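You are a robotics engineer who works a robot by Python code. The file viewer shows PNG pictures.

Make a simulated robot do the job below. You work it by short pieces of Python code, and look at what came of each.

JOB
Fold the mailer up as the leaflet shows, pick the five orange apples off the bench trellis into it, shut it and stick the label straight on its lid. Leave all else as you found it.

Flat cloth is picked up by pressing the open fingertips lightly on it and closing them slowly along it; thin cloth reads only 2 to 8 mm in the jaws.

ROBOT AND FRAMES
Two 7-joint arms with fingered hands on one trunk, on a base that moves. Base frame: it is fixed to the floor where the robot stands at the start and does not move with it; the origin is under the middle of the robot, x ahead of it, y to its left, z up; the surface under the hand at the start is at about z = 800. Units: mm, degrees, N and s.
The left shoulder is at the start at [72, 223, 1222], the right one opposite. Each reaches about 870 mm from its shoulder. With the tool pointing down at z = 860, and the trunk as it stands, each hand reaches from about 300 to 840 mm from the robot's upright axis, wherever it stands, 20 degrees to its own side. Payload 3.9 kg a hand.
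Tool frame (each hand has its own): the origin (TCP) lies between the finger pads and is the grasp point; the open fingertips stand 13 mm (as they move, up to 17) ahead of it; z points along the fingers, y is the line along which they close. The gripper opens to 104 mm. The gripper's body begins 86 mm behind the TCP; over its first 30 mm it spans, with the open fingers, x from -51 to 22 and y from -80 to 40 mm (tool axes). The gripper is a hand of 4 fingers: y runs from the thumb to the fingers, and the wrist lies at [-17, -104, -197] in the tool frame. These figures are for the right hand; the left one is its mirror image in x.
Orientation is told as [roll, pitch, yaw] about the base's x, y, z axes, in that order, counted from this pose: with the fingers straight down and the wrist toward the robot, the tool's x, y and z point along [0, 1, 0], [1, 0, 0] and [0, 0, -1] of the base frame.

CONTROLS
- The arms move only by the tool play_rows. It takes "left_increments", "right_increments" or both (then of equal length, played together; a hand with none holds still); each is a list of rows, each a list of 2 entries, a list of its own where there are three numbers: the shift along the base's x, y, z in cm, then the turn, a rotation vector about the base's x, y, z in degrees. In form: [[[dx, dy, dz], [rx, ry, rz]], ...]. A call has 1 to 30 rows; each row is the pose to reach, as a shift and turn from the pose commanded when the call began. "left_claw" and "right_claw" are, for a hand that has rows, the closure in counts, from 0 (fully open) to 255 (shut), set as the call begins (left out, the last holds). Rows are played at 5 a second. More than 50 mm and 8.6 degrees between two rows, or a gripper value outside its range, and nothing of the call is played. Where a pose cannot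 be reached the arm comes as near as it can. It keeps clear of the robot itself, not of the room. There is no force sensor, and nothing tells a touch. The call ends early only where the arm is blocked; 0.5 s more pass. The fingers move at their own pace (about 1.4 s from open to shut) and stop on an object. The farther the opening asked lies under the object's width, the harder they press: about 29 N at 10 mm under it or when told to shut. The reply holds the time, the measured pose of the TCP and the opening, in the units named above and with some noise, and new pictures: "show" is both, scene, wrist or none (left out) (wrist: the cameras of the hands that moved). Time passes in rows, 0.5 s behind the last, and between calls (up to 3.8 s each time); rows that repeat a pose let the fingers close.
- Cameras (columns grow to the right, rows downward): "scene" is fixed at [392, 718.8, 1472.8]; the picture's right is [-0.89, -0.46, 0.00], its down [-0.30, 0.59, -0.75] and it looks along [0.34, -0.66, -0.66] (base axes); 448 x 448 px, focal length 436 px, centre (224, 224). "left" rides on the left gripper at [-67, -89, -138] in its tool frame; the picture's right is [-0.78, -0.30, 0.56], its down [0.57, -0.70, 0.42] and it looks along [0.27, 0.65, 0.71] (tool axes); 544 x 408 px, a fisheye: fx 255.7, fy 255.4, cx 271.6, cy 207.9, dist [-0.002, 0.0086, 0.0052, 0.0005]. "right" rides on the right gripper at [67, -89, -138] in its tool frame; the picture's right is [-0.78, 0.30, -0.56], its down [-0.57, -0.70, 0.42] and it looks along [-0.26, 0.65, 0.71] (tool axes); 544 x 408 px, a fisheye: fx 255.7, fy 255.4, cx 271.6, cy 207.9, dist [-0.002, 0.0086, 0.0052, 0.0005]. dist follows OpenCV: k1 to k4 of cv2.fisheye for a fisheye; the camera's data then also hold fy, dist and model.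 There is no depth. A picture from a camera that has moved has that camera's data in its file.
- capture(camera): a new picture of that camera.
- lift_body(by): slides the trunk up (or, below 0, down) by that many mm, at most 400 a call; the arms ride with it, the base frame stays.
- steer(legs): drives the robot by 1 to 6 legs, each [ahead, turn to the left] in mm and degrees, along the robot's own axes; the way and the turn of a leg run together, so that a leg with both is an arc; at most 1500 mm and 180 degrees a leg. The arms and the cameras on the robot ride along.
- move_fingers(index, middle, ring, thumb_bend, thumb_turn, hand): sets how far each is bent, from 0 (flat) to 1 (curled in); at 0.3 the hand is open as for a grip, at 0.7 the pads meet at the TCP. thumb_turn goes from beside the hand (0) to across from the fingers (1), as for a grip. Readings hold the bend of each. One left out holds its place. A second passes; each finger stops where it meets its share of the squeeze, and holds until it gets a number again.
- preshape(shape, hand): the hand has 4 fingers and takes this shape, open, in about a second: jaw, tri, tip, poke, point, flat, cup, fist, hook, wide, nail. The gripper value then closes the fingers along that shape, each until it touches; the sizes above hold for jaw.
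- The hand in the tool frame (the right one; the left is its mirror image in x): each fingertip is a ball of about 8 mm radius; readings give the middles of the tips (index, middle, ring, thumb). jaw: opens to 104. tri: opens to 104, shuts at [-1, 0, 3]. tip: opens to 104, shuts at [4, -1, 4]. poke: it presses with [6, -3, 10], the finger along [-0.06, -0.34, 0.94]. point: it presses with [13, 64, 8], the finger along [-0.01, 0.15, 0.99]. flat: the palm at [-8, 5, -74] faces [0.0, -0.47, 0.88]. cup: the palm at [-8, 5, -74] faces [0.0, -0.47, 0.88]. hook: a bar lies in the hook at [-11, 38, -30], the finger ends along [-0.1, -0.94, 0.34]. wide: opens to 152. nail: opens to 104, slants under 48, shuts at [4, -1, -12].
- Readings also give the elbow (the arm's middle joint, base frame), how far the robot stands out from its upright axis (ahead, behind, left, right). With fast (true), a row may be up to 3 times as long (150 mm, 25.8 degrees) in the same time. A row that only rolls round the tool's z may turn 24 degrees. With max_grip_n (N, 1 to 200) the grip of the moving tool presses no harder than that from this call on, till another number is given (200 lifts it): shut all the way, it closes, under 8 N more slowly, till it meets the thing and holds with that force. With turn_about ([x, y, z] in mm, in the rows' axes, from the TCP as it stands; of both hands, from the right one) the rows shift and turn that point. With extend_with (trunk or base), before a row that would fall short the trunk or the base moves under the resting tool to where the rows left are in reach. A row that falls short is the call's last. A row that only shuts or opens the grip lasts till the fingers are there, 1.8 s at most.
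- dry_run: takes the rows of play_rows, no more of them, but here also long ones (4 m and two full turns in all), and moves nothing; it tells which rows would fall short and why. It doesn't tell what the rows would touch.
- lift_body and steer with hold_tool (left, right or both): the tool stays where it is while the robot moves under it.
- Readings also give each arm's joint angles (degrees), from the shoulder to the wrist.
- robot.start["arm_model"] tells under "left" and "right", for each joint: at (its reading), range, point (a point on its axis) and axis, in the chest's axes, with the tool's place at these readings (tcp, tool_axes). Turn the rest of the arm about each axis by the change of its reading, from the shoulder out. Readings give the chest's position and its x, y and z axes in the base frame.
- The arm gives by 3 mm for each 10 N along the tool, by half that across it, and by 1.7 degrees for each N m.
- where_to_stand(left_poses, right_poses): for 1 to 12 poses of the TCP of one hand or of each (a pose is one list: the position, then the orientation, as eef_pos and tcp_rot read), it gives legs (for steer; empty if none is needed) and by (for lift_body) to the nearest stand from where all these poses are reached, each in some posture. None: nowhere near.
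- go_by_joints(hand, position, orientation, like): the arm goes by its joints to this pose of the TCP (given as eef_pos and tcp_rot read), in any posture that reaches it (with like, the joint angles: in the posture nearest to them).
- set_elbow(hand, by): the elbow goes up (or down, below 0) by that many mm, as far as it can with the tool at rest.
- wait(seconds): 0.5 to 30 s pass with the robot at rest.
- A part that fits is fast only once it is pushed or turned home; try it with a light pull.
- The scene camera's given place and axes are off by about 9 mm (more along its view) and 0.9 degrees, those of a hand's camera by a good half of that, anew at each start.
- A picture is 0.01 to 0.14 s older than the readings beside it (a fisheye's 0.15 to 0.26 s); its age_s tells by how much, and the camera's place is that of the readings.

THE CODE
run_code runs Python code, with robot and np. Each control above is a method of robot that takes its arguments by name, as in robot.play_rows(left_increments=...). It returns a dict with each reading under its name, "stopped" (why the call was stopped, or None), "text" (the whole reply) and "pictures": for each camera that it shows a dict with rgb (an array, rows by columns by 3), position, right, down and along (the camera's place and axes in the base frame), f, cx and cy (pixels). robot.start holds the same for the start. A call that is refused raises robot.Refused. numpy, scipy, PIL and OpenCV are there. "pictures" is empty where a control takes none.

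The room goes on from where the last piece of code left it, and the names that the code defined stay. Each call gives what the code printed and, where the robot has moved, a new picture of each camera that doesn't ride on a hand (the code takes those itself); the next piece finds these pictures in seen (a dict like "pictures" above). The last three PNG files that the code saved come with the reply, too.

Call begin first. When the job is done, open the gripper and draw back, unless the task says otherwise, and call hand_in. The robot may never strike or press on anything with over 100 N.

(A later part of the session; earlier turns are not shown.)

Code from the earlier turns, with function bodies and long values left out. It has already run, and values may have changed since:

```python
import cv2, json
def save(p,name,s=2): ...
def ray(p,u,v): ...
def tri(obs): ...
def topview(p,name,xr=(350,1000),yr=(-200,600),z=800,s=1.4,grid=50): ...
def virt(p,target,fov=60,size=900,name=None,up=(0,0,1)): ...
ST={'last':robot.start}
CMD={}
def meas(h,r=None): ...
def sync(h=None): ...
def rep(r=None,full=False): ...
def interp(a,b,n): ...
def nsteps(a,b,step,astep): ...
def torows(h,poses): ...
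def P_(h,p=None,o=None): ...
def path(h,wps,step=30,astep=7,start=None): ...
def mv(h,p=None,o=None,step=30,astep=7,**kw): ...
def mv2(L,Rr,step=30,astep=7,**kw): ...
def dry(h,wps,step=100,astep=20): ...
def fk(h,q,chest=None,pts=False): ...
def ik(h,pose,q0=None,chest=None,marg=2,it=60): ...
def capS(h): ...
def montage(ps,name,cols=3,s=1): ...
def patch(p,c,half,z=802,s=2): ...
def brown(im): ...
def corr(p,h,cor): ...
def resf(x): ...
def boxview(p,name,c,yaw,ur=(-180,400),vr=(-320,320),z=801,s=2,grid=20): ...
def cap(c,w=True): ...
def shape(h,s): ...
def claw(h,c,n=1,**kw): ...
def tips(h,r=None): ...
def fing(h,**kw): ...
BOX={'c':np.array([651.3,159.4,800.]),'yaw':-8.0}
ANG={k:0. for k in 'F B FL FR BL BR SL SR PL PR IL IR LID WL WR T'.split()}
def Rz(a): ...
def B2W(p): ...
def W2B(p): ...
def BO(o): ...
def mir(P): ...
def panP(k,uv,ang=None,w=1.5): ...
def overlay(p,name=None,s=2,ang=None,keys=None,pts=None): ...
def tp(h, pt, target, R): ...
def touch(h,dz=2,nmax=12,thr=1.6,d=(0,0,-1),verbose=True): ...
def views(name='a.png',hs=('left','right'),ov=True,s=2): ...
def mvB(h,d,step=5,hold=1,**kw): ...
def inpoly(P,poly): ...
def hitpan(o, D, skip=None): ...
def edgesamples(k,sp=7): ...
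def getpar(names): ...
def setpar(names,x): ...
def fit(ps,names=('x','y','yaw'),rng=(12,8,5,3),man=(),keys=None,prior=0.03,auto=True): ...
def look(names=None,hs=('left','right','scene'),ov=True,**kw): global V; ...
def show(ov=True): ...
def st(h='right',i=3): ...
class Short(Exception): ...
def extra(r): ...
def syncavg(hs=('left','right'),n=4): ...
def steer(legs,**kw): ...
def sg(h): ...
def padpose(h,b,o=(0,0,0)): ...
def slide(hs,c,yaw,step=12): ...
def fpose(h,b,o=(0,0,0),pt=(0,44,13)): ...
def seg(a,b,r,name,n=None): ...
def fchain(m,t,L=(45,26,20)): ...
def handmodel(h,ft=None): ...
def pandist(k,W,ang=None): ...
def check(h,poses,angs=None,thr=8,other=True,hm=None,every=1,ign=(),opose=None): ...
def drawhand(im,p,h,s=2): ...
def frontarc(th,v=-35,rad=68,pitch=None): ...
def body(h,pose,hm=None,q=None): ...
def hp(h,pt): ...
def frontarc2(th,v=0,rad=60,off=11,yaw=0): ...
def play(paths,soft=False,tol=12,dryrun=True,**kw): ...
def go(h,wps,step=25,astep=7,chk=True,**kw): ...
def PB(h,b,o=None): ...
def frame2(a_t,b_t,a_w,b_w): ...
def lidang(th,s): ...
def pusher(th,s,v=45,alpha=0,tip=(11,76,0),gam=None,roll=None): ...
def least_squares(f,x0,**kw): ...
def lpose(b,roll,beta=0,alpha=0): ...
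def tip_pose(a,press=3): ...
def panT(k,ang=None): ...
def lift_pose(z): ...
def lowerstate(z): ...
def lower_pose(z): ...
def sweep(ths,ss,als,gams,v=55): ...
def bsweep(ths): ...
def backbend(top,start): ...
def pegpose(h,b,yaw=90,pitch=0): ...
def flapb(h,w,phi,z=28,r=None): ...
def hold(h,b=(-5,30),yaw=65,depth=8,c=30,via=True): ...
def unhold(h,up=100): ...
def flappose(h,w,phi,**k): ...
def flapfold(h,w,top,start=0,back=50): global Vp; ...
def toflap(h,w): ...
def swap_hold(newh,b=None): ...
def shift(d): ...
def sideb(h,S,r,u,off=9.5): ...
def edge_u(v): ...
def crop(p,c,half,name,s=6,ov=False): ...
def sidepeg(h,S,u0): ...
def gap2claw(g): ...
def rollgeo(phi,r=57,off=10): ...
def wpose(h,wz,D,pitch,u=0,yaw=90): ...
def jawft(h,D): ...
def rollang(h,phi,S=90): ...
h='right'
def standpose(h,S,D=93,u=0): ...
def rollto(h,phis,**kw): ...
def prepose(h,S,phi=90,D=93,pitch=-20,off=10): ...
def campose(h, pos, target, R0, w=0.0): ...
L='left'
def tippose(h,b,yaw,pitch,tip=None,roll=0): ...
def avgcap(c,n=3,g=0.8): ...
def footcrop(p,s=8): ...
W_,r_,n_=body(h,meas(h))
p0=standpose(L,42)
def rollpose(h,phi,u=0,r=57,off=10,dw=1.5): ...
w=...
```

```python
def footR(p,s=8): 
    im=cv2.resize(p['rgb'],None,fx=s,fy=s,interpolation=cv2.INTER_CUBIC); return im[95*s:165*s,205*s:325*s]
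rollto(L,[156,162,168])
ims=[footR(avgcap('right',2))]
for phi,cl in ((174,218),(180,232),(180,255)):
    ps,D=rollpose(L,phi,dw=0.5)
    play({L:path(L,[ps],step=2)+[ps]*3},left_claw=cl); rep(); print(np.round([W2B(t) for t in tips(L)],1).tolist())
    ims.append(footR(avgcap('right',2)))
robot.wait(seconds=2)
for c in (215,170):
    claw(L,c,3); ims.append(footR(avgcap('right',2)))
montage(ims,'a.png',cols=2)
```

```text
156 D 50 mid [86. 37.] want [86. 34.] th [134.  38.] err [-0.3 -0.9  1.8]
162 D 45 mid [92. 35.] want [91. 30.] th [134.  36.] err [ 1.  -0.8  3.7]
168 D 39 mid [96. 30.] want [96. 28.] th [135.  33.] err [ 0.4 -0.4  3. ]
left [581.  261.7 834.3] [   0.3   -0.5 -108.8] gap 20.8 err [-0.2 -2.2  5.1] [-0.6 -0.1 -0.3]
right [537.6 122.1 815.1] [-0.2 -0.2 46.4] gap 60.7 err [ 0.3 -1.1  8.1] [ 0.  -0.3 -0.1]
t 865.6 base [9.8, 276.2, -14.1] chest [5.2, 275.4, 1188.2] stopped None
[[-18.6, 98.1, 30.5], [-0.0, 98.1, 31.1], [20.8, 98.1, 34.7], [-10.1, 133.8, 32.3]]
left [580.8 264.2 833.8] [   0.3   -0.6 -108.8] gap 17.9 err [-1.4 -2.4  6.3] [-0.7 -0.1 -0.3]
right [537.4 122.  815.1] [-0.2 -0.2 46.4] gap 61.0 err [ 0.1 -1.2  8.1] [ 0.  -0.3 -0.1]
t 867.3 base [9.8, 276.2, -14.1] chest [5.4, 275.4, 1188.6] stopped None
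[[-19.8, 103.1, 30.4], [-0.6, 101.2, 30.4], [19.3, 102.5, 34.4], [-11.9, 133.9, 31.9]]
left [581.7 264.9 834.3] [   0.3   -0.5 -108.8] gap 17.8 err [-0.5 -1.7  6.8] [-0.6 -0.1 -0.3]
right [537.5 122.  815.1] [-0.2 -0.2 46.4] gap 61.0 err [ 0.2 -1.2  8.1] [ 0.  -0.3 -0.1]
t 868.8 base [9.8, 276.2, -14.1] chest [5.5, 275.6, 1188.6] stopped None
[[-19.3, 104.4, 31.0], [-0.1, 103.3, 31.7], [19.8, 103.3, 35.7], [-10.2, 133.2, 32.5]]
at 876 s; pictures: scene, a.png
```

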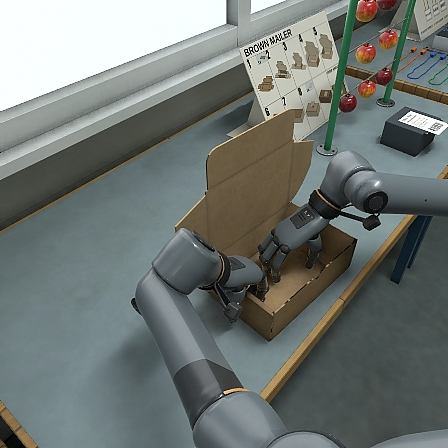

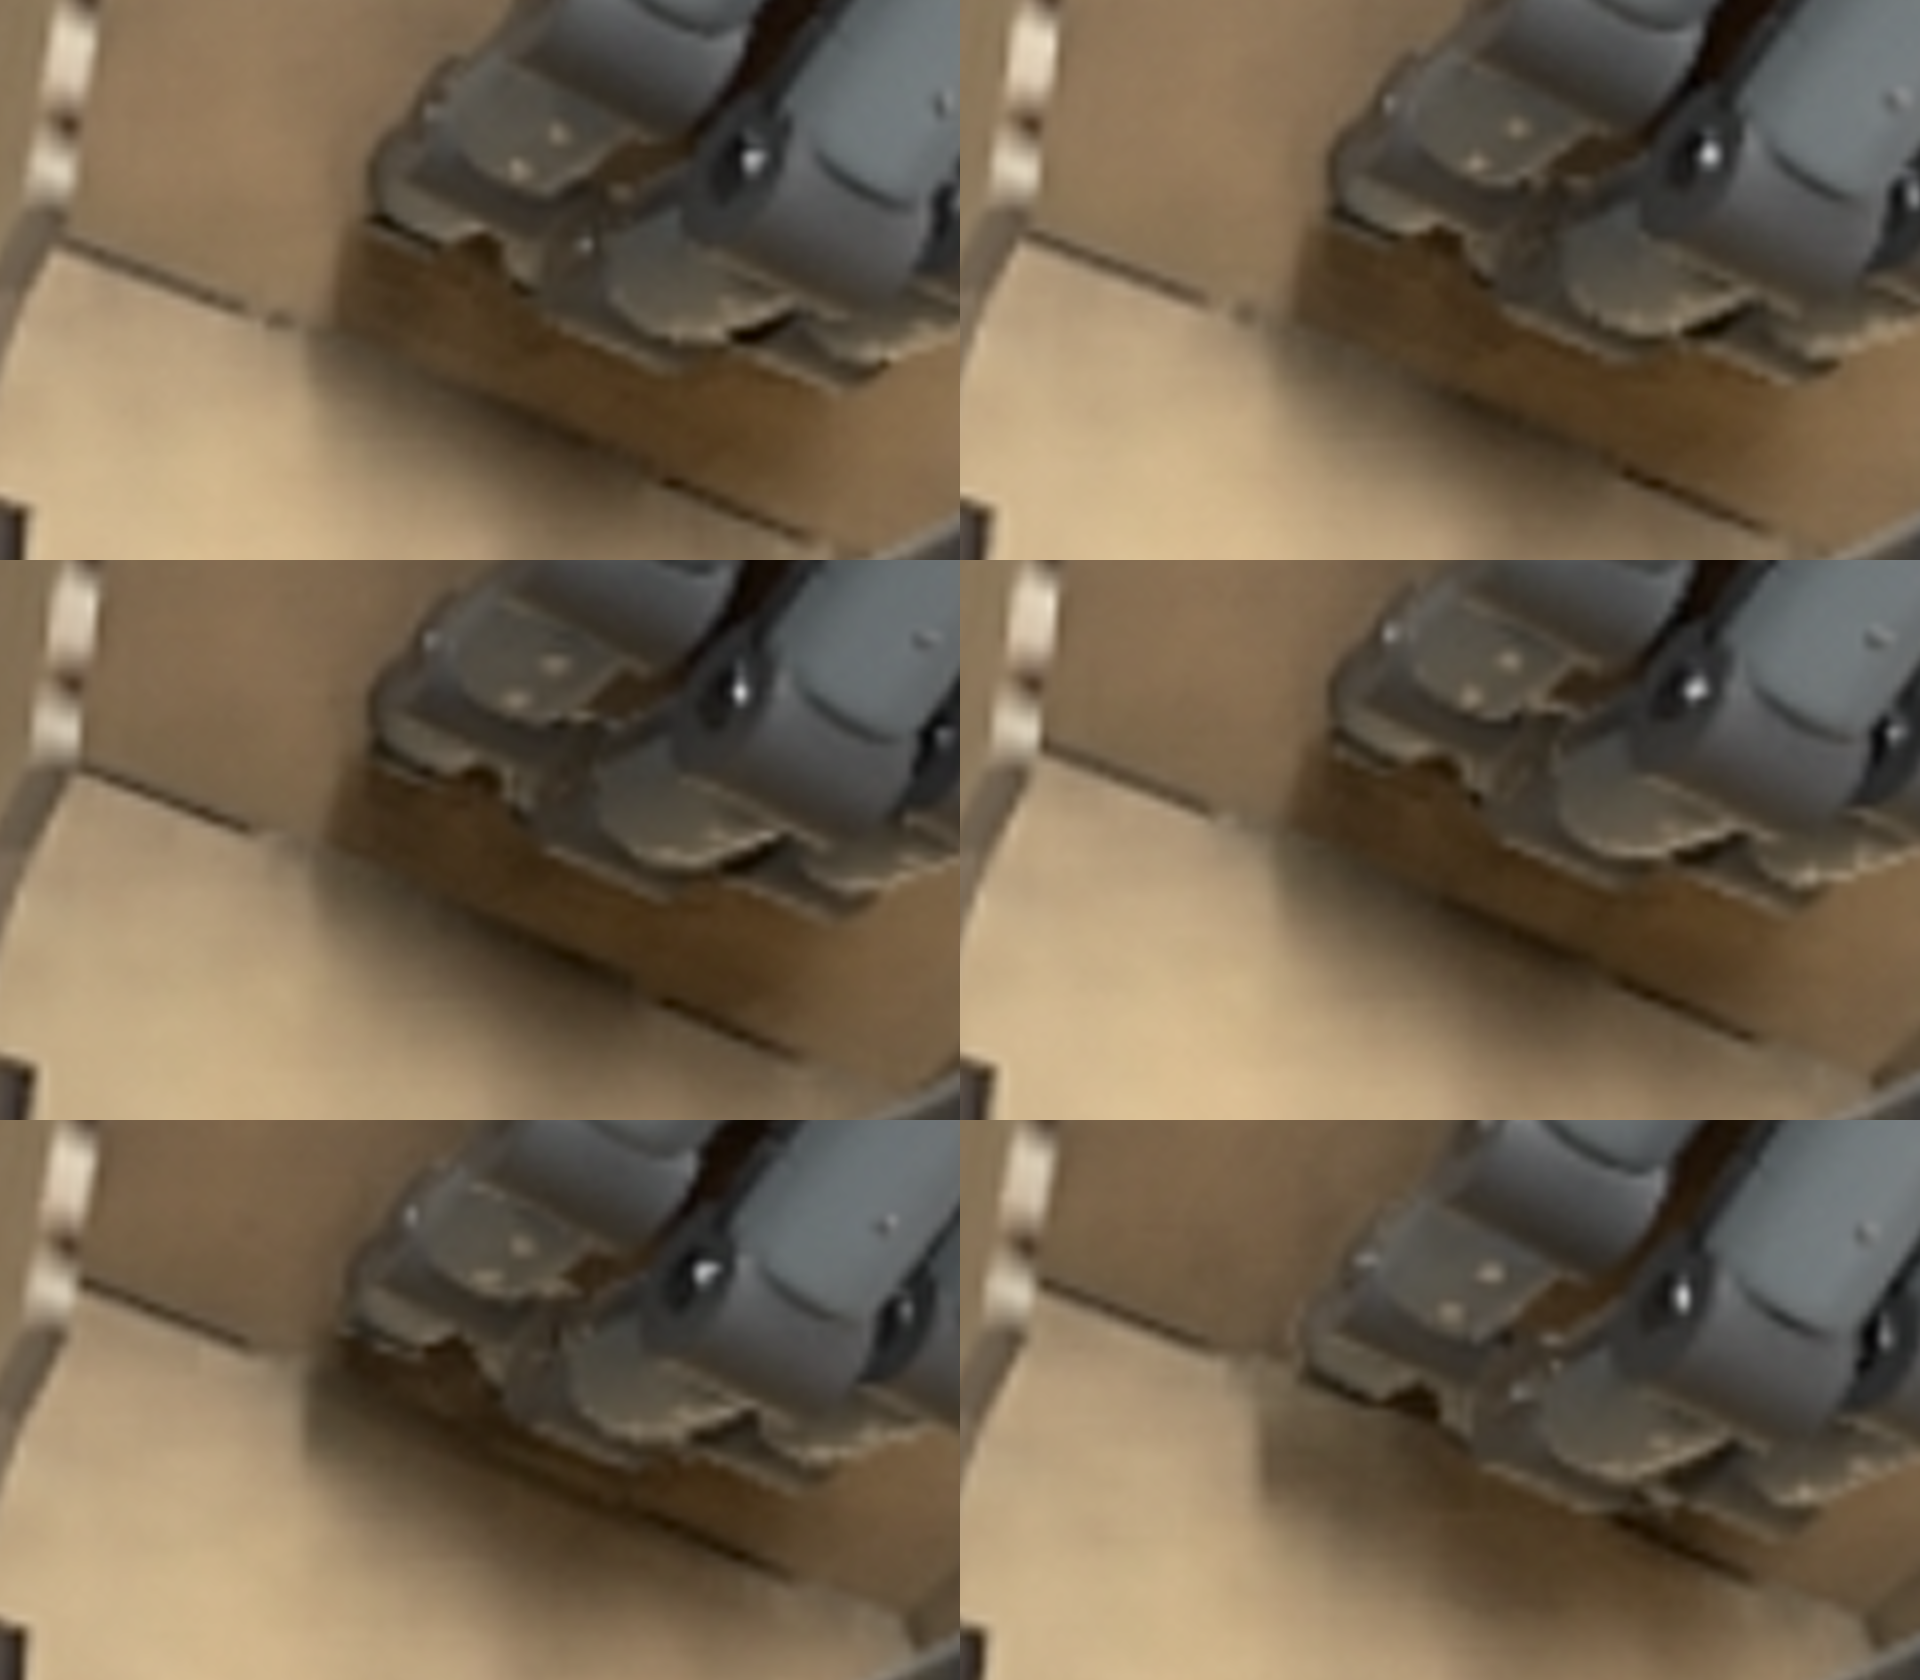

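```python
claw(L,220,2); claw(L,255,4); rep(); print(np.round([W2B(t) for t in tips(L)],1).tolist())
a1=footR(avgcap('right',2))
claw(L,200,2); claw(L,120,2)
mvB(L,[0,0,105],step=12)
a2=footR(avgcap('right',2))
montage([a1,a2],'a.png',cols=2)
look(hs=('left','right'),ov=False)
```

```text
left [582.9 266.3 828.5] [  -0.1   -0.3 -108.6] gap 9.8 err [ 0.7 -0.3  1. ] [-0.3  0.2 -0.1]
right [538.3 122.5 815.1] [-0.2 -0.2 46.5] gap 60.6 err [ 1.  -0.7  8.1] [ 0.  -0.3  0. ]
t 878.6 base [9.8, 276.2, -14.1] chest [7.0, 275.7, 1188.6] stopped None
[[-17.8, 111.7, 25.7], [1.1, 111.3, 25.0], [20.6, 111.6, 29.2], [-10.8, 132.1, 27.0]]
at 885 s; pictures: scene, a.png, left.png, right.png
```

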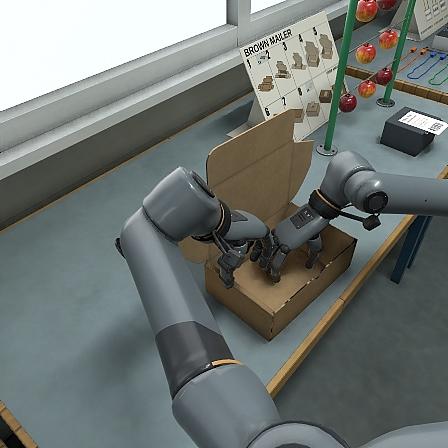

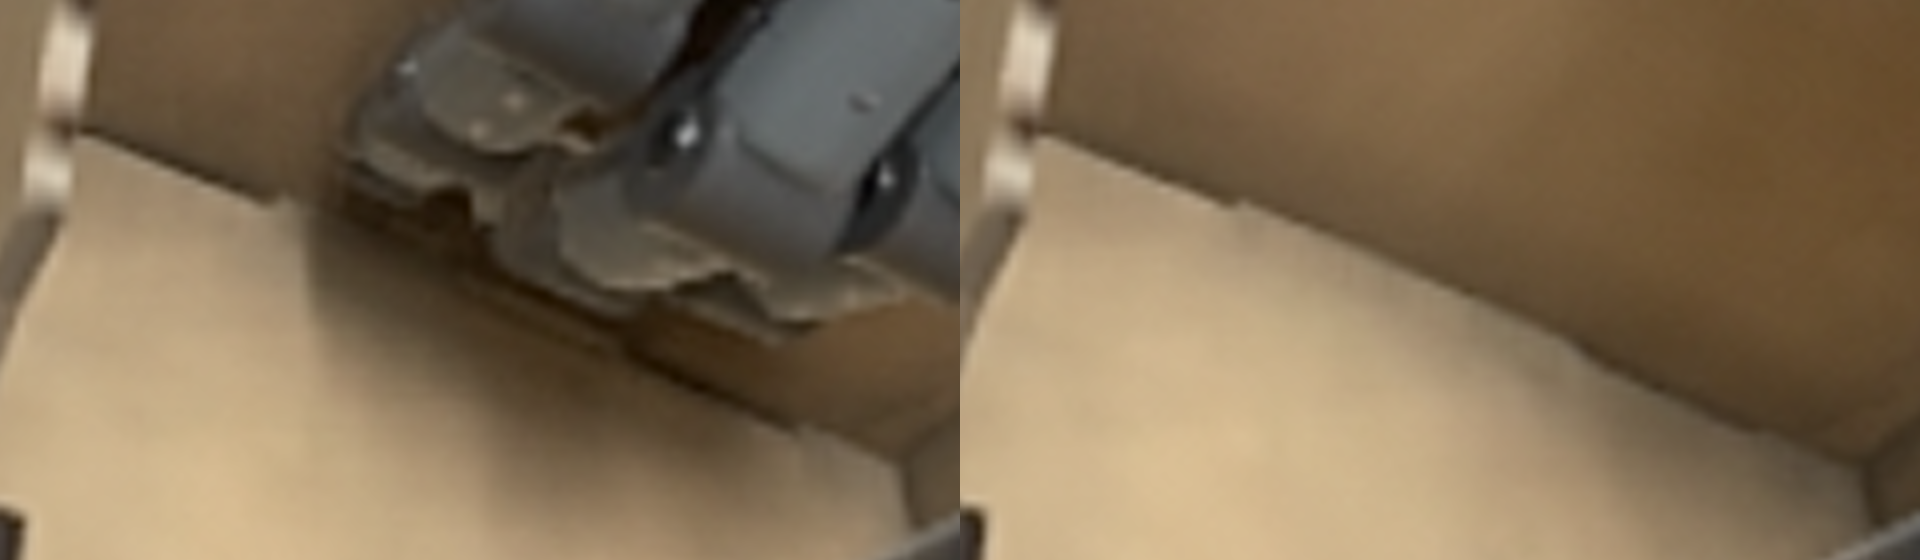

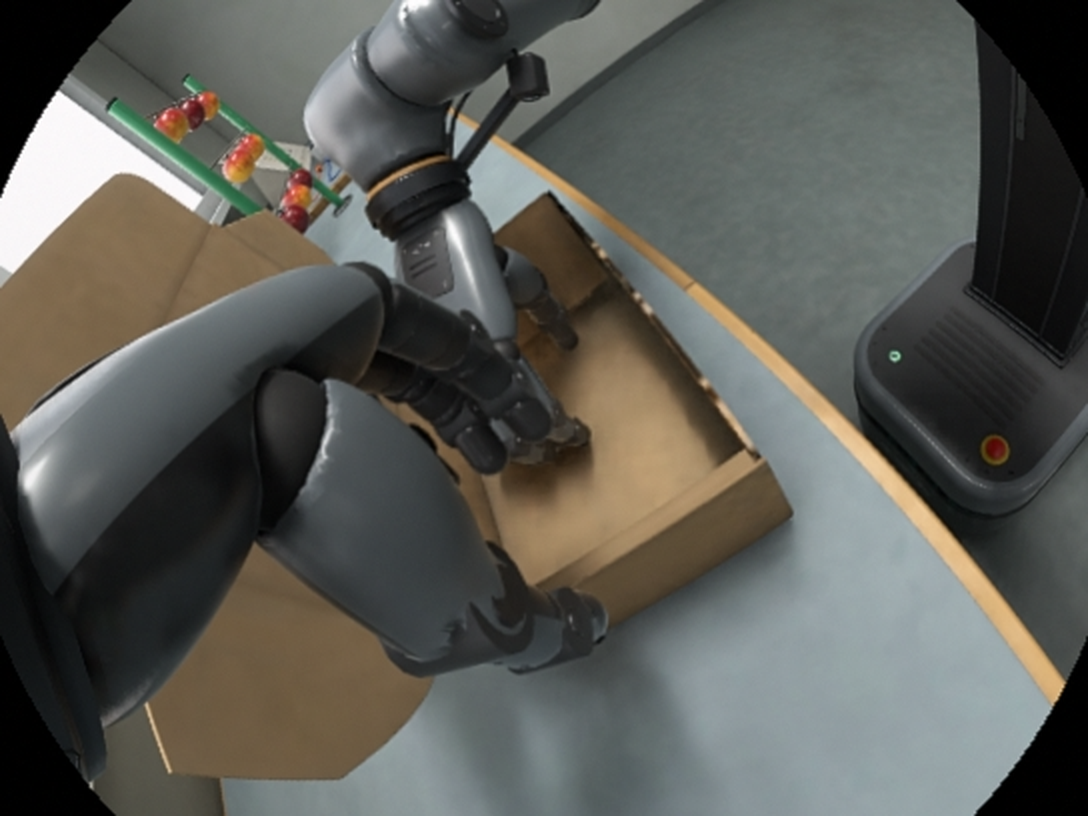

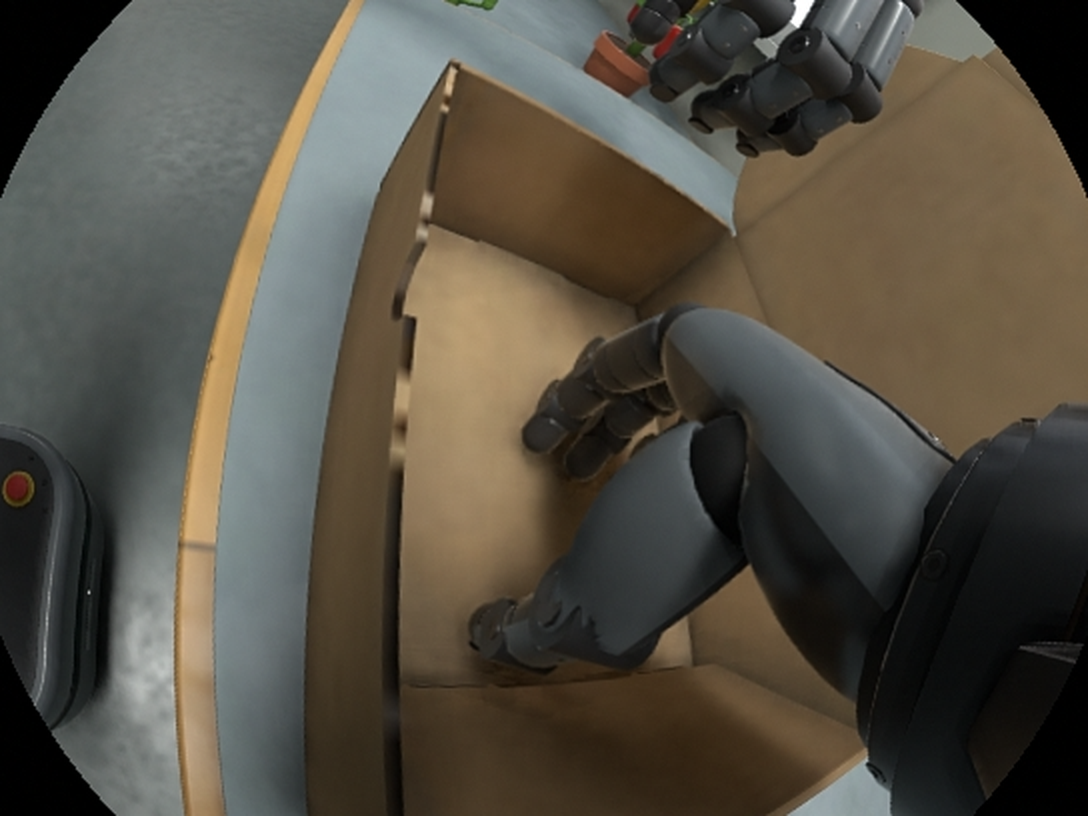

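```python
ANG.update(SL=90,PL=90,IL=90)
go(L,[PB(L,[-20,230,150],[0,0,-75])])
unhold(h,115); go(h,[PB(h,[-4,-112,125],[0,0,90])]); shape(h,'tip')
go(L,[PB(L,[-10,52,130],[0,0,-65])]); hold(L,(-8,52),depth=6)
claw(h,70,2)
look(['x','y','yaw'],hs=('left','right','scene'),rng=(6,3),keys=['LID','T','WL','WR','F','base','SL','B'])
go(h,[PB(h,[-4,-112,100],[0,0,90]),PB(h,[-4,-113,64],[0,-5,90])],step=12,chk=False)
for v,c,pt in ((-115,120,-8),(-118,160,-12),(-120,195,-15),(-122.5,225,-15)):
    play({h:path(h,[PB(h,[-4,v,61],[0,pt,90])],step=2)*2},right_claw=c)
claw(h,255,3); print(np.round([W2B(t) for t in tips(h)],0).tolist()); rep()
```

```text
check left 5 {} q [ 44.  68. -43.  80. -67.  72. 110.]
check right 4 {} q [ 35.  38. -24. 104.  78. -86. -39.]
check left 8 {} q [ 52.  54. -52.  88. -87.  59. 145.]
check left 5 {'other:index3/index2': (38.1, 0), 'PL/thumbtip': (7.4, 1), 'IL/thumbtip': (6.8, 4), 'IL/thumb2': (7.7, 4), 'base/indextip': (6.9, 4), 'base/middletip': (6.6, 4)} q [ 45.  47. -56.  80. -89.  50. 136.]
fit {'x': 553.6, 'y': 147.5, 'yaw': -18.6} med res 0.35 {'WL': 42, 'WR': 26, 'F': 71, 'base': 69, 'SL': 11, 'T': 53, 'LID': 2}
[[-12.0, -115.0, 61.0], [7.0, -141.0, 116.0], [26.0, -145.0, 123.0], [-5.0, -133.0, 58.0]]
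left [562.6 197.2 815. ] [  0.2  -0.9 -83.7] gap 86.9 err [-0.1 -1.9  6. ] [-0.9 -0.3 -0.2]
right [510.5  31.5 861.9] [ -0.2 -14.8  71.4] gap 11.1 err [-0.3 -1.2  0.9] [-0.3 -0.1 -0.1]
t 908.1 base [9.8, 276.2, -14.1] chest [5.6, 275.6, 1191.4] stopped None
at 908 s; pictures: scene, left.png, right.png, scene.png
```

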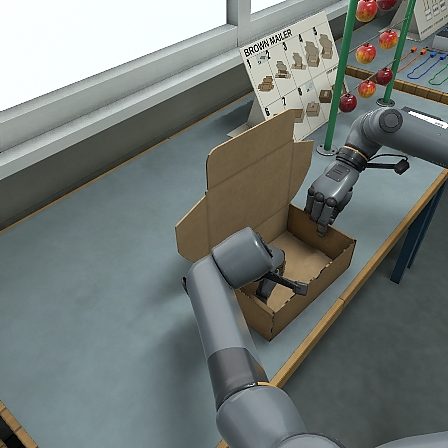

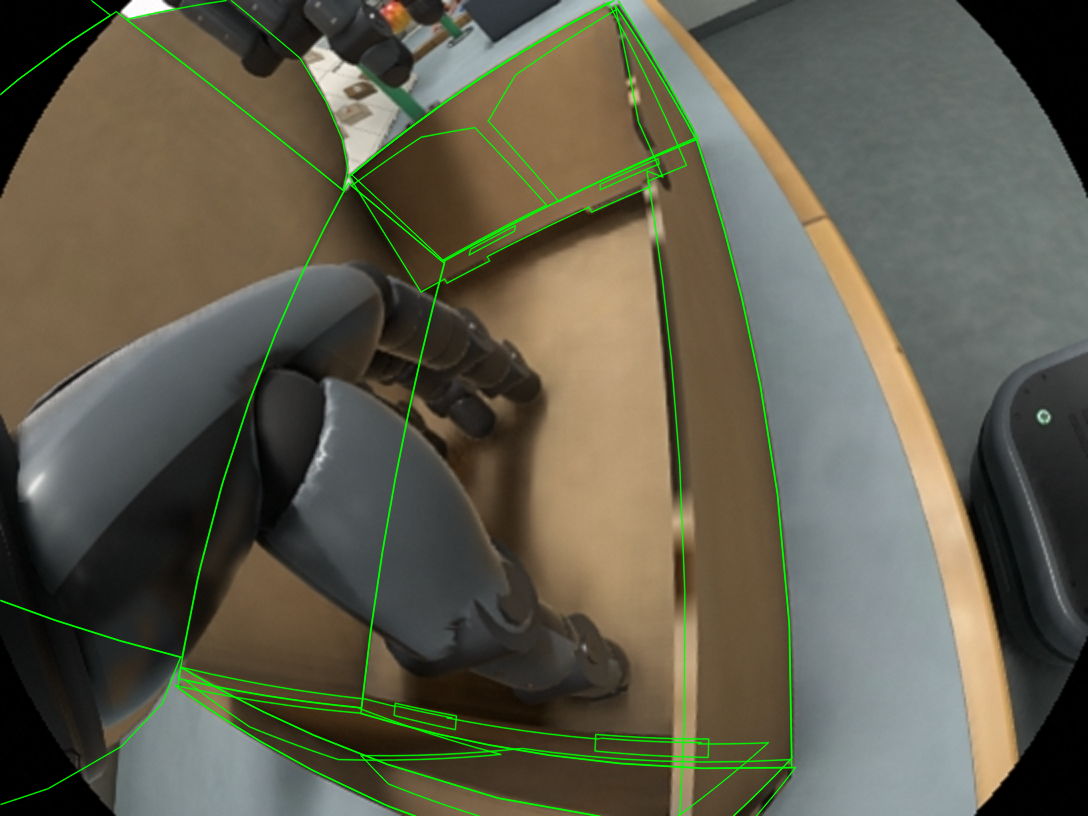

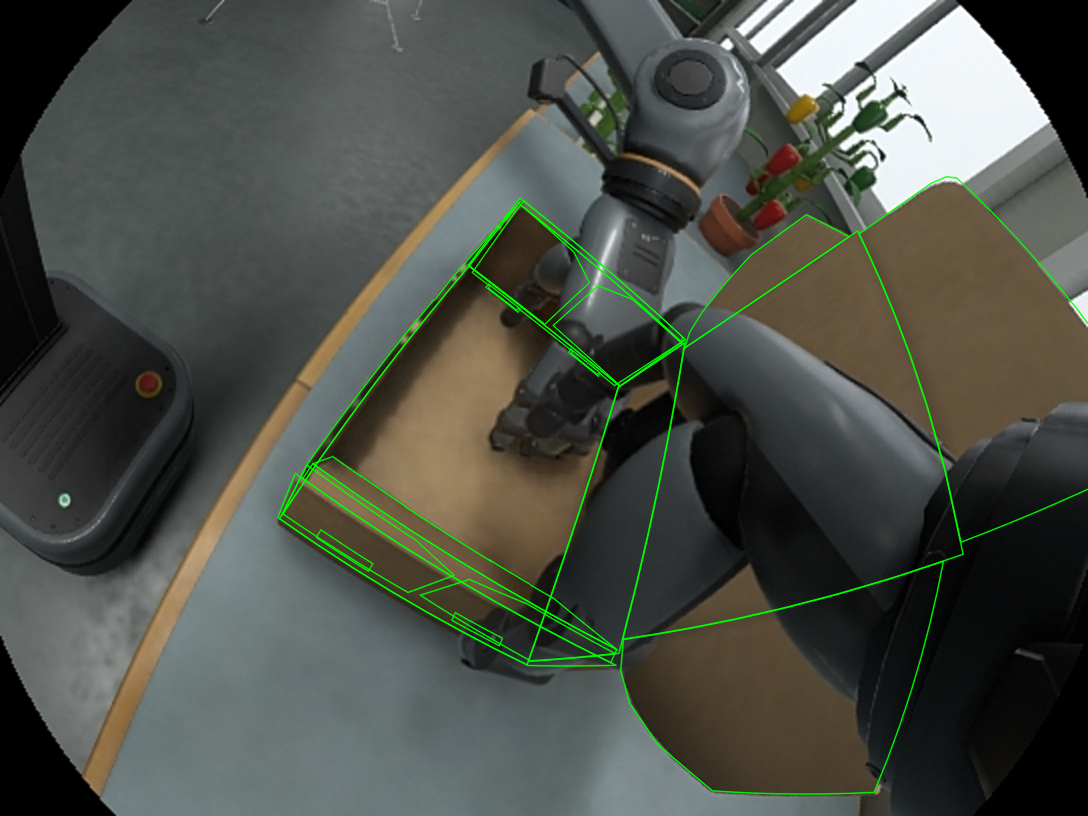

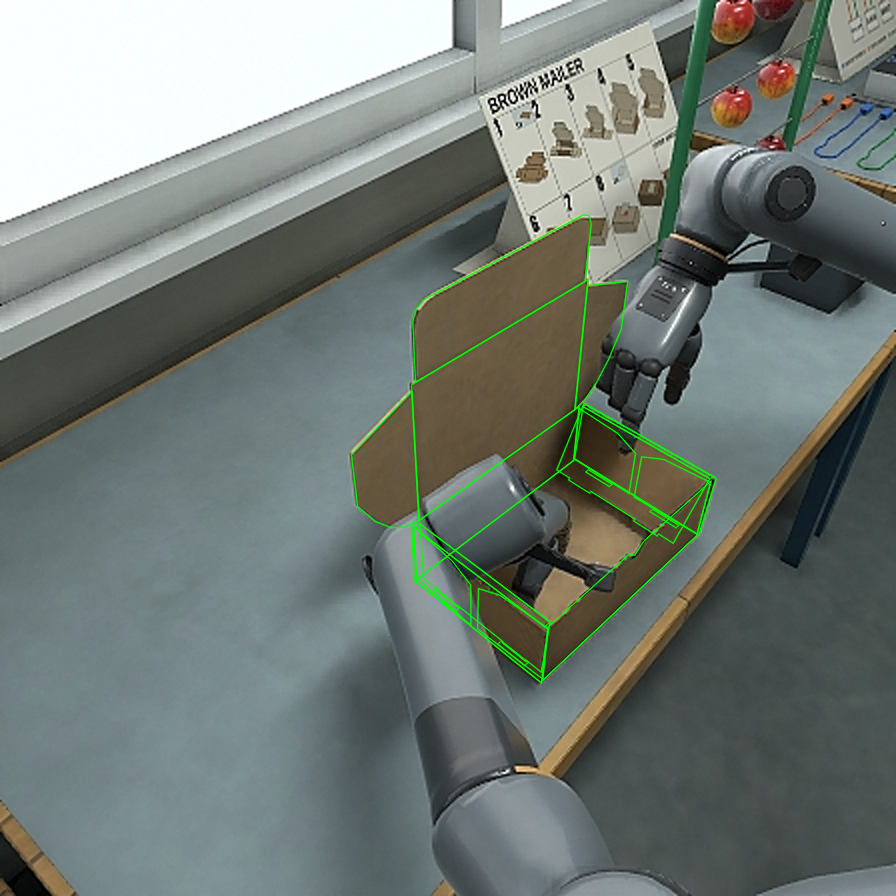

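```python
claw(h,222,2)
for z in (57,54,52,50,48):
    go(h,[PB(h,[-4,-122.5,z],[0,-15,90])],step=2,chk=False); e=W2B(meas(h)[0])-W2B(CMD[h][0]); print(z,np.round(e,1))
    if e[2]>3: break
claw(h,255,3); ims=[footcrop(avgcap('left',2))]
zc=z
for z in (zc-3,zc-6,zc-9):
    go(h,[PB(h,[-4,-122.5,z],[0,-15,90])],step=1.5,chk=False,tol=16); e=W2B(meas(h)[0])-W2B(CMD[h][0]); print(z,np.round(e,1),ST['last']['right_fingertips'])
    ims.append(footcrop(avgcap('left',2)))
montage(ims,'a.png',cols=2); look(hs=('left',),ov=False)
```

```text
57 [ 0.1 -1.7  1.2]
54 [ 0.4 -1.1  4. ]
51 [ 0.7 -1.9  5.6] [[7.5, 9.2, 3.2], [-11.4, -2.1, -56.5], [-30.4, -3.9, -64.1], [-0.8, -10.5, 2.0]]
48 [ 0.7 -1.8  8.4] [[7.5, 9.2, 3.2], [-11.4, -2.1, -56.5], [-30.4, -3.9, -64.1], [-0.8, -10.5, 2.0]]
45 [-1.6 -1.3 10. ] [[7.5, 9.2, 3.2], [-11.4, -2.1, -56.5], [-30.4, -3.9, -64.1], [-1.7, -10.2, 1.3]]
at 916 s; pictures: scene, a.png, left.png
```

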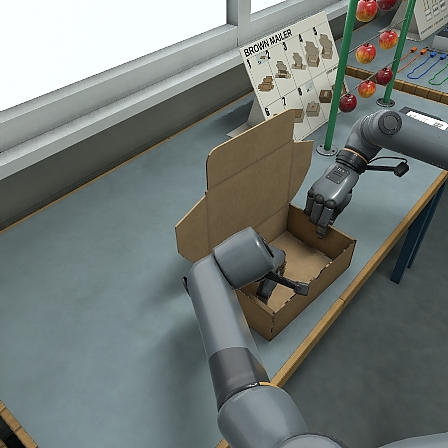

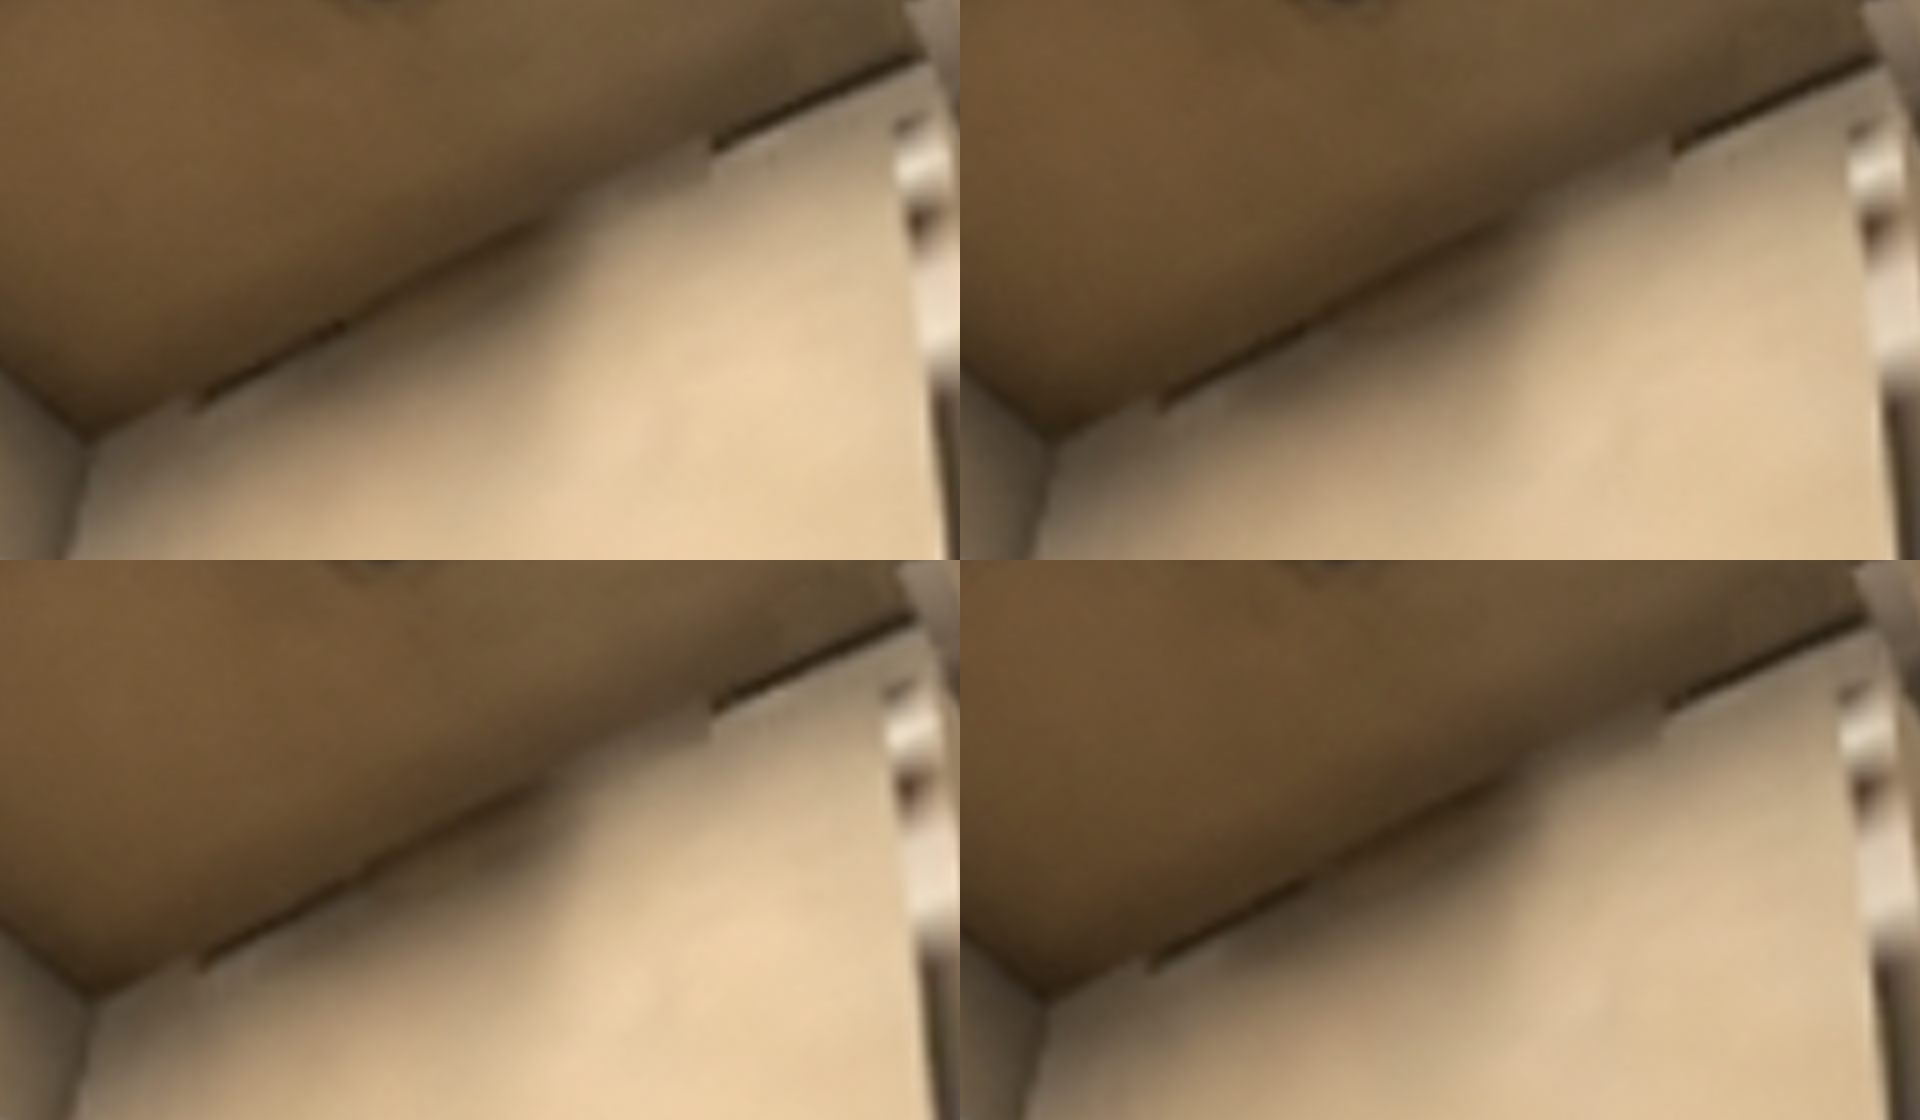

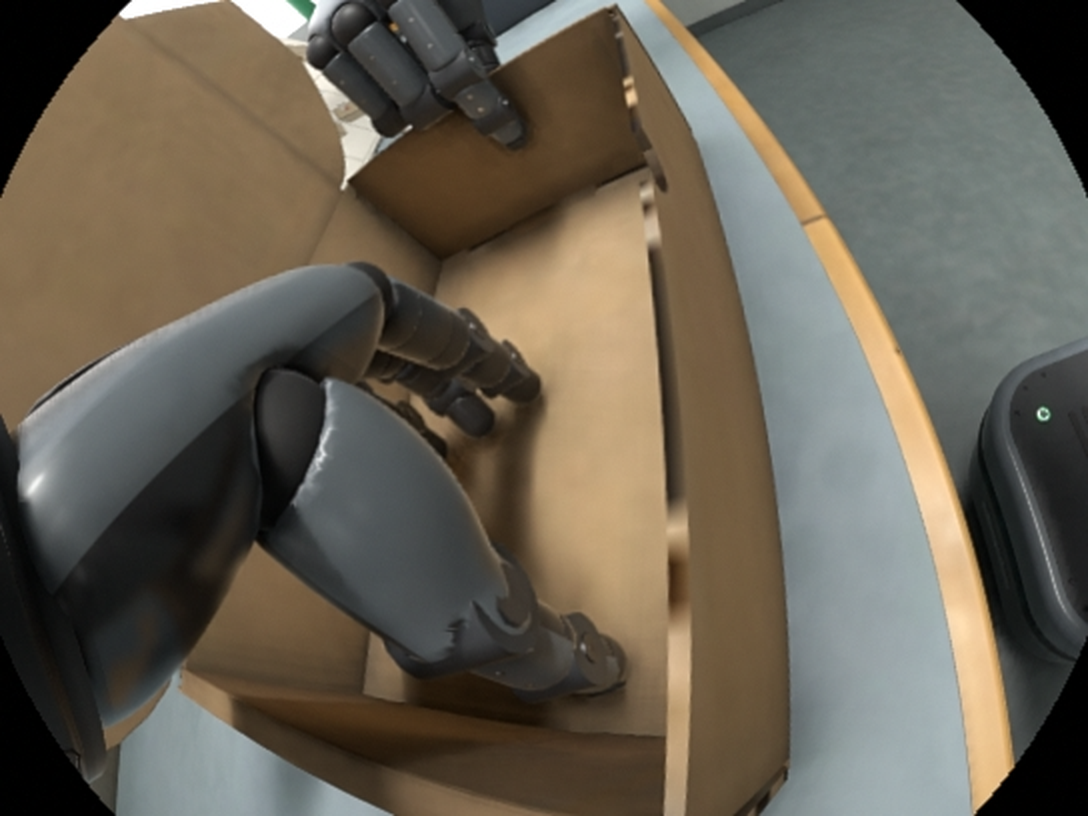

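```python
def footcrop2(p,s=6): 
    im=cv2.resize(p['rgb'],None,fx=s,fy=s,interpolation=cv2.INTER_CUBIC); return im[40*s:160*s,180*s:340*s]
for c in (232,222,205): claw(h,c,2,tol=16)
ims=[footcrop2(avgcap('left',2))]
claw(h,110,2,tol=16); ims.append(footcrop2(avgcap('left',2))); print(np.round(W2B(meas(h)[0])-W2B(CMD[h][0]),1))
go(h,[PB(h,[-4,-122.5,61],[0,-15,90])],step=4,chk=False,tol=16); ims.append(footcrop2(avgcap('left',2)))
go(h,[PB(h,[-4,-119,61],[0,-15,90])],step=4,chk=False)
for z in (54,49,44):
    go(h,[PB(h,[-4,-119,z],[0,-15,90])],step=1.7,chk=False,tol=16); print(z,np.round(W2B(meas(h)[0]),1),np.round(W2B(meas(h)[0])-W2B(CMD[h][0]),1),ST['last']['right_fingertips'][1])
    ims.append(footcrop2(avgcap('left',2)))
montage(ims,'a.png',cols=2)
```

```text
[ 1.1 -3.7 11.8]
54 [  -4.  -118.9   58.7] [0.  0.1 4.7] [-11.3, -3.9, -46.5]
49 [  -4.2 -119.2   58.5] [-0.2 -0.2  9.5] [-11.3, -3.9, -46.5]
44 [  -3.9 -118.7   58.4] [ 0.1  0.3 14.4] [-11.3, -3.9, -46.5]
at 929 s; pictures: scene
```

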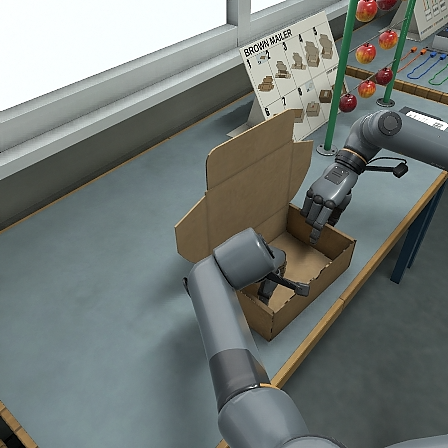

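```python
go(h,[PB(h,[-4,-119,62],[0,-15,90])],step=5,chk=False,tol=16); ims.append(footcrop2(avgcap('left',2)))
montage(ims,'b.png',cols=3,s=0.6)
```

```text
at 931 s; pictures: scene, b.png
```

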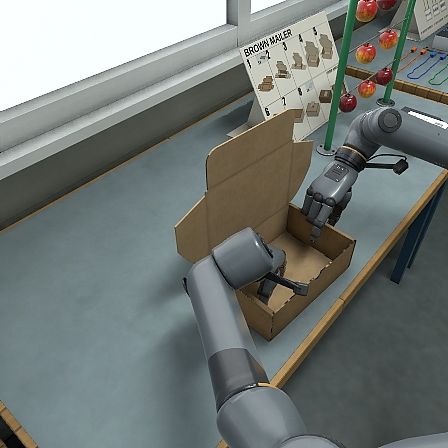

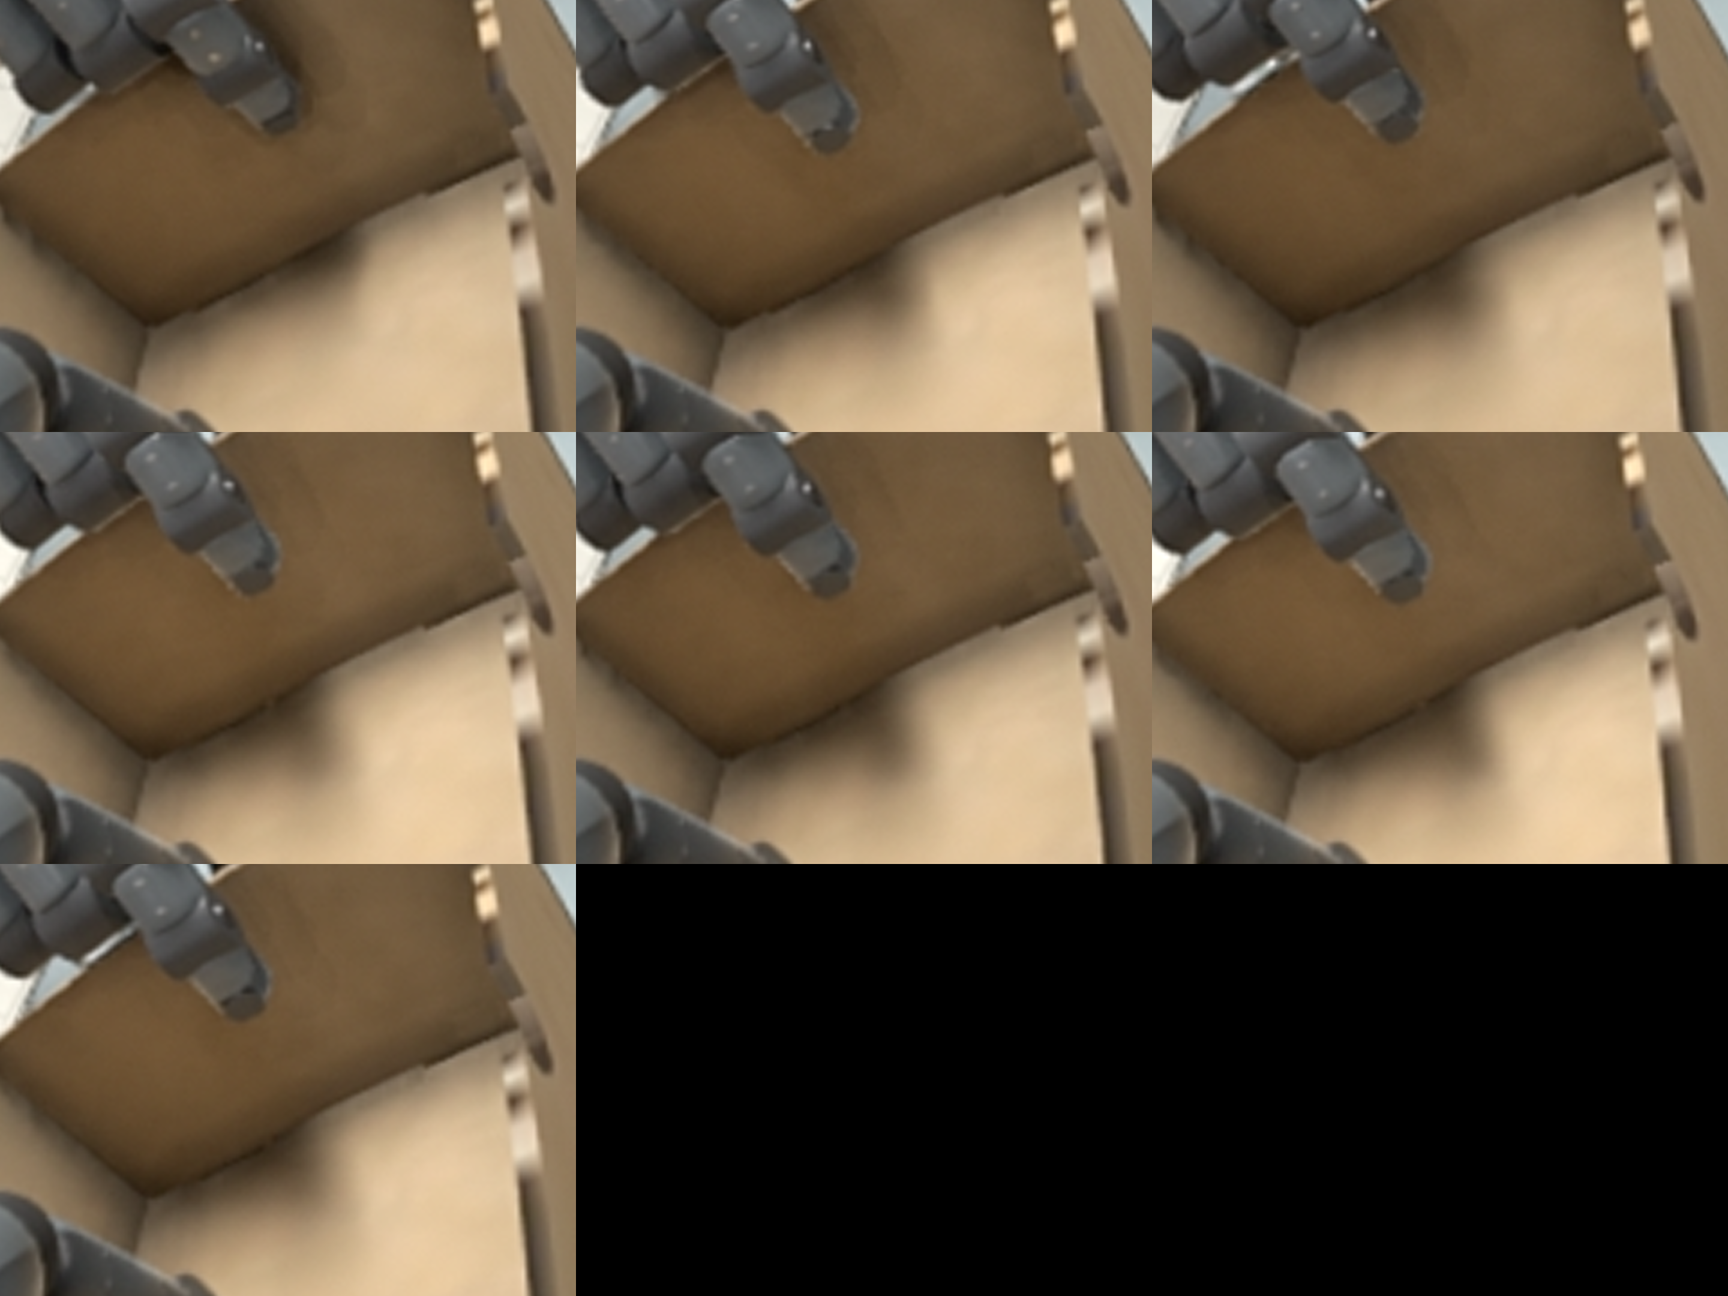

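```python
mvB(h,[0,0,70],step=12)
robot.wait(seconds=3)
pA=avgcap('left',5)
# close view from above with the right camera, hand inside the box
unhold(L,110); go(L,[PB(L,[-20,230,160],[0,0,-70])])
shape(h,'jaw'); claw(h,100,2)
go(h,[PB(h,[-5,-15,130],[0,0,65]),PB(h,[5,-15,24],[0,0,65])])
pB=avgcap('right',5)
montage([footcrop(pA),footR(pB)],'a.png',cols=2)
virt(pB,B2W([0,-118,3]),50,900,'b.png',up=tuple(Rz(BOX['yaw'])@[0,-1,0]))
save(pB,'c.png')
```

```text
check left 8 {} q [ 42.  70. -41.  82. -68.  70. 116.]
check right 10 {} q [ 32.  27. -42.  98.  48. -65. -10.]
at 946 s; pictures: scene, a.png, b.png, c.png
```

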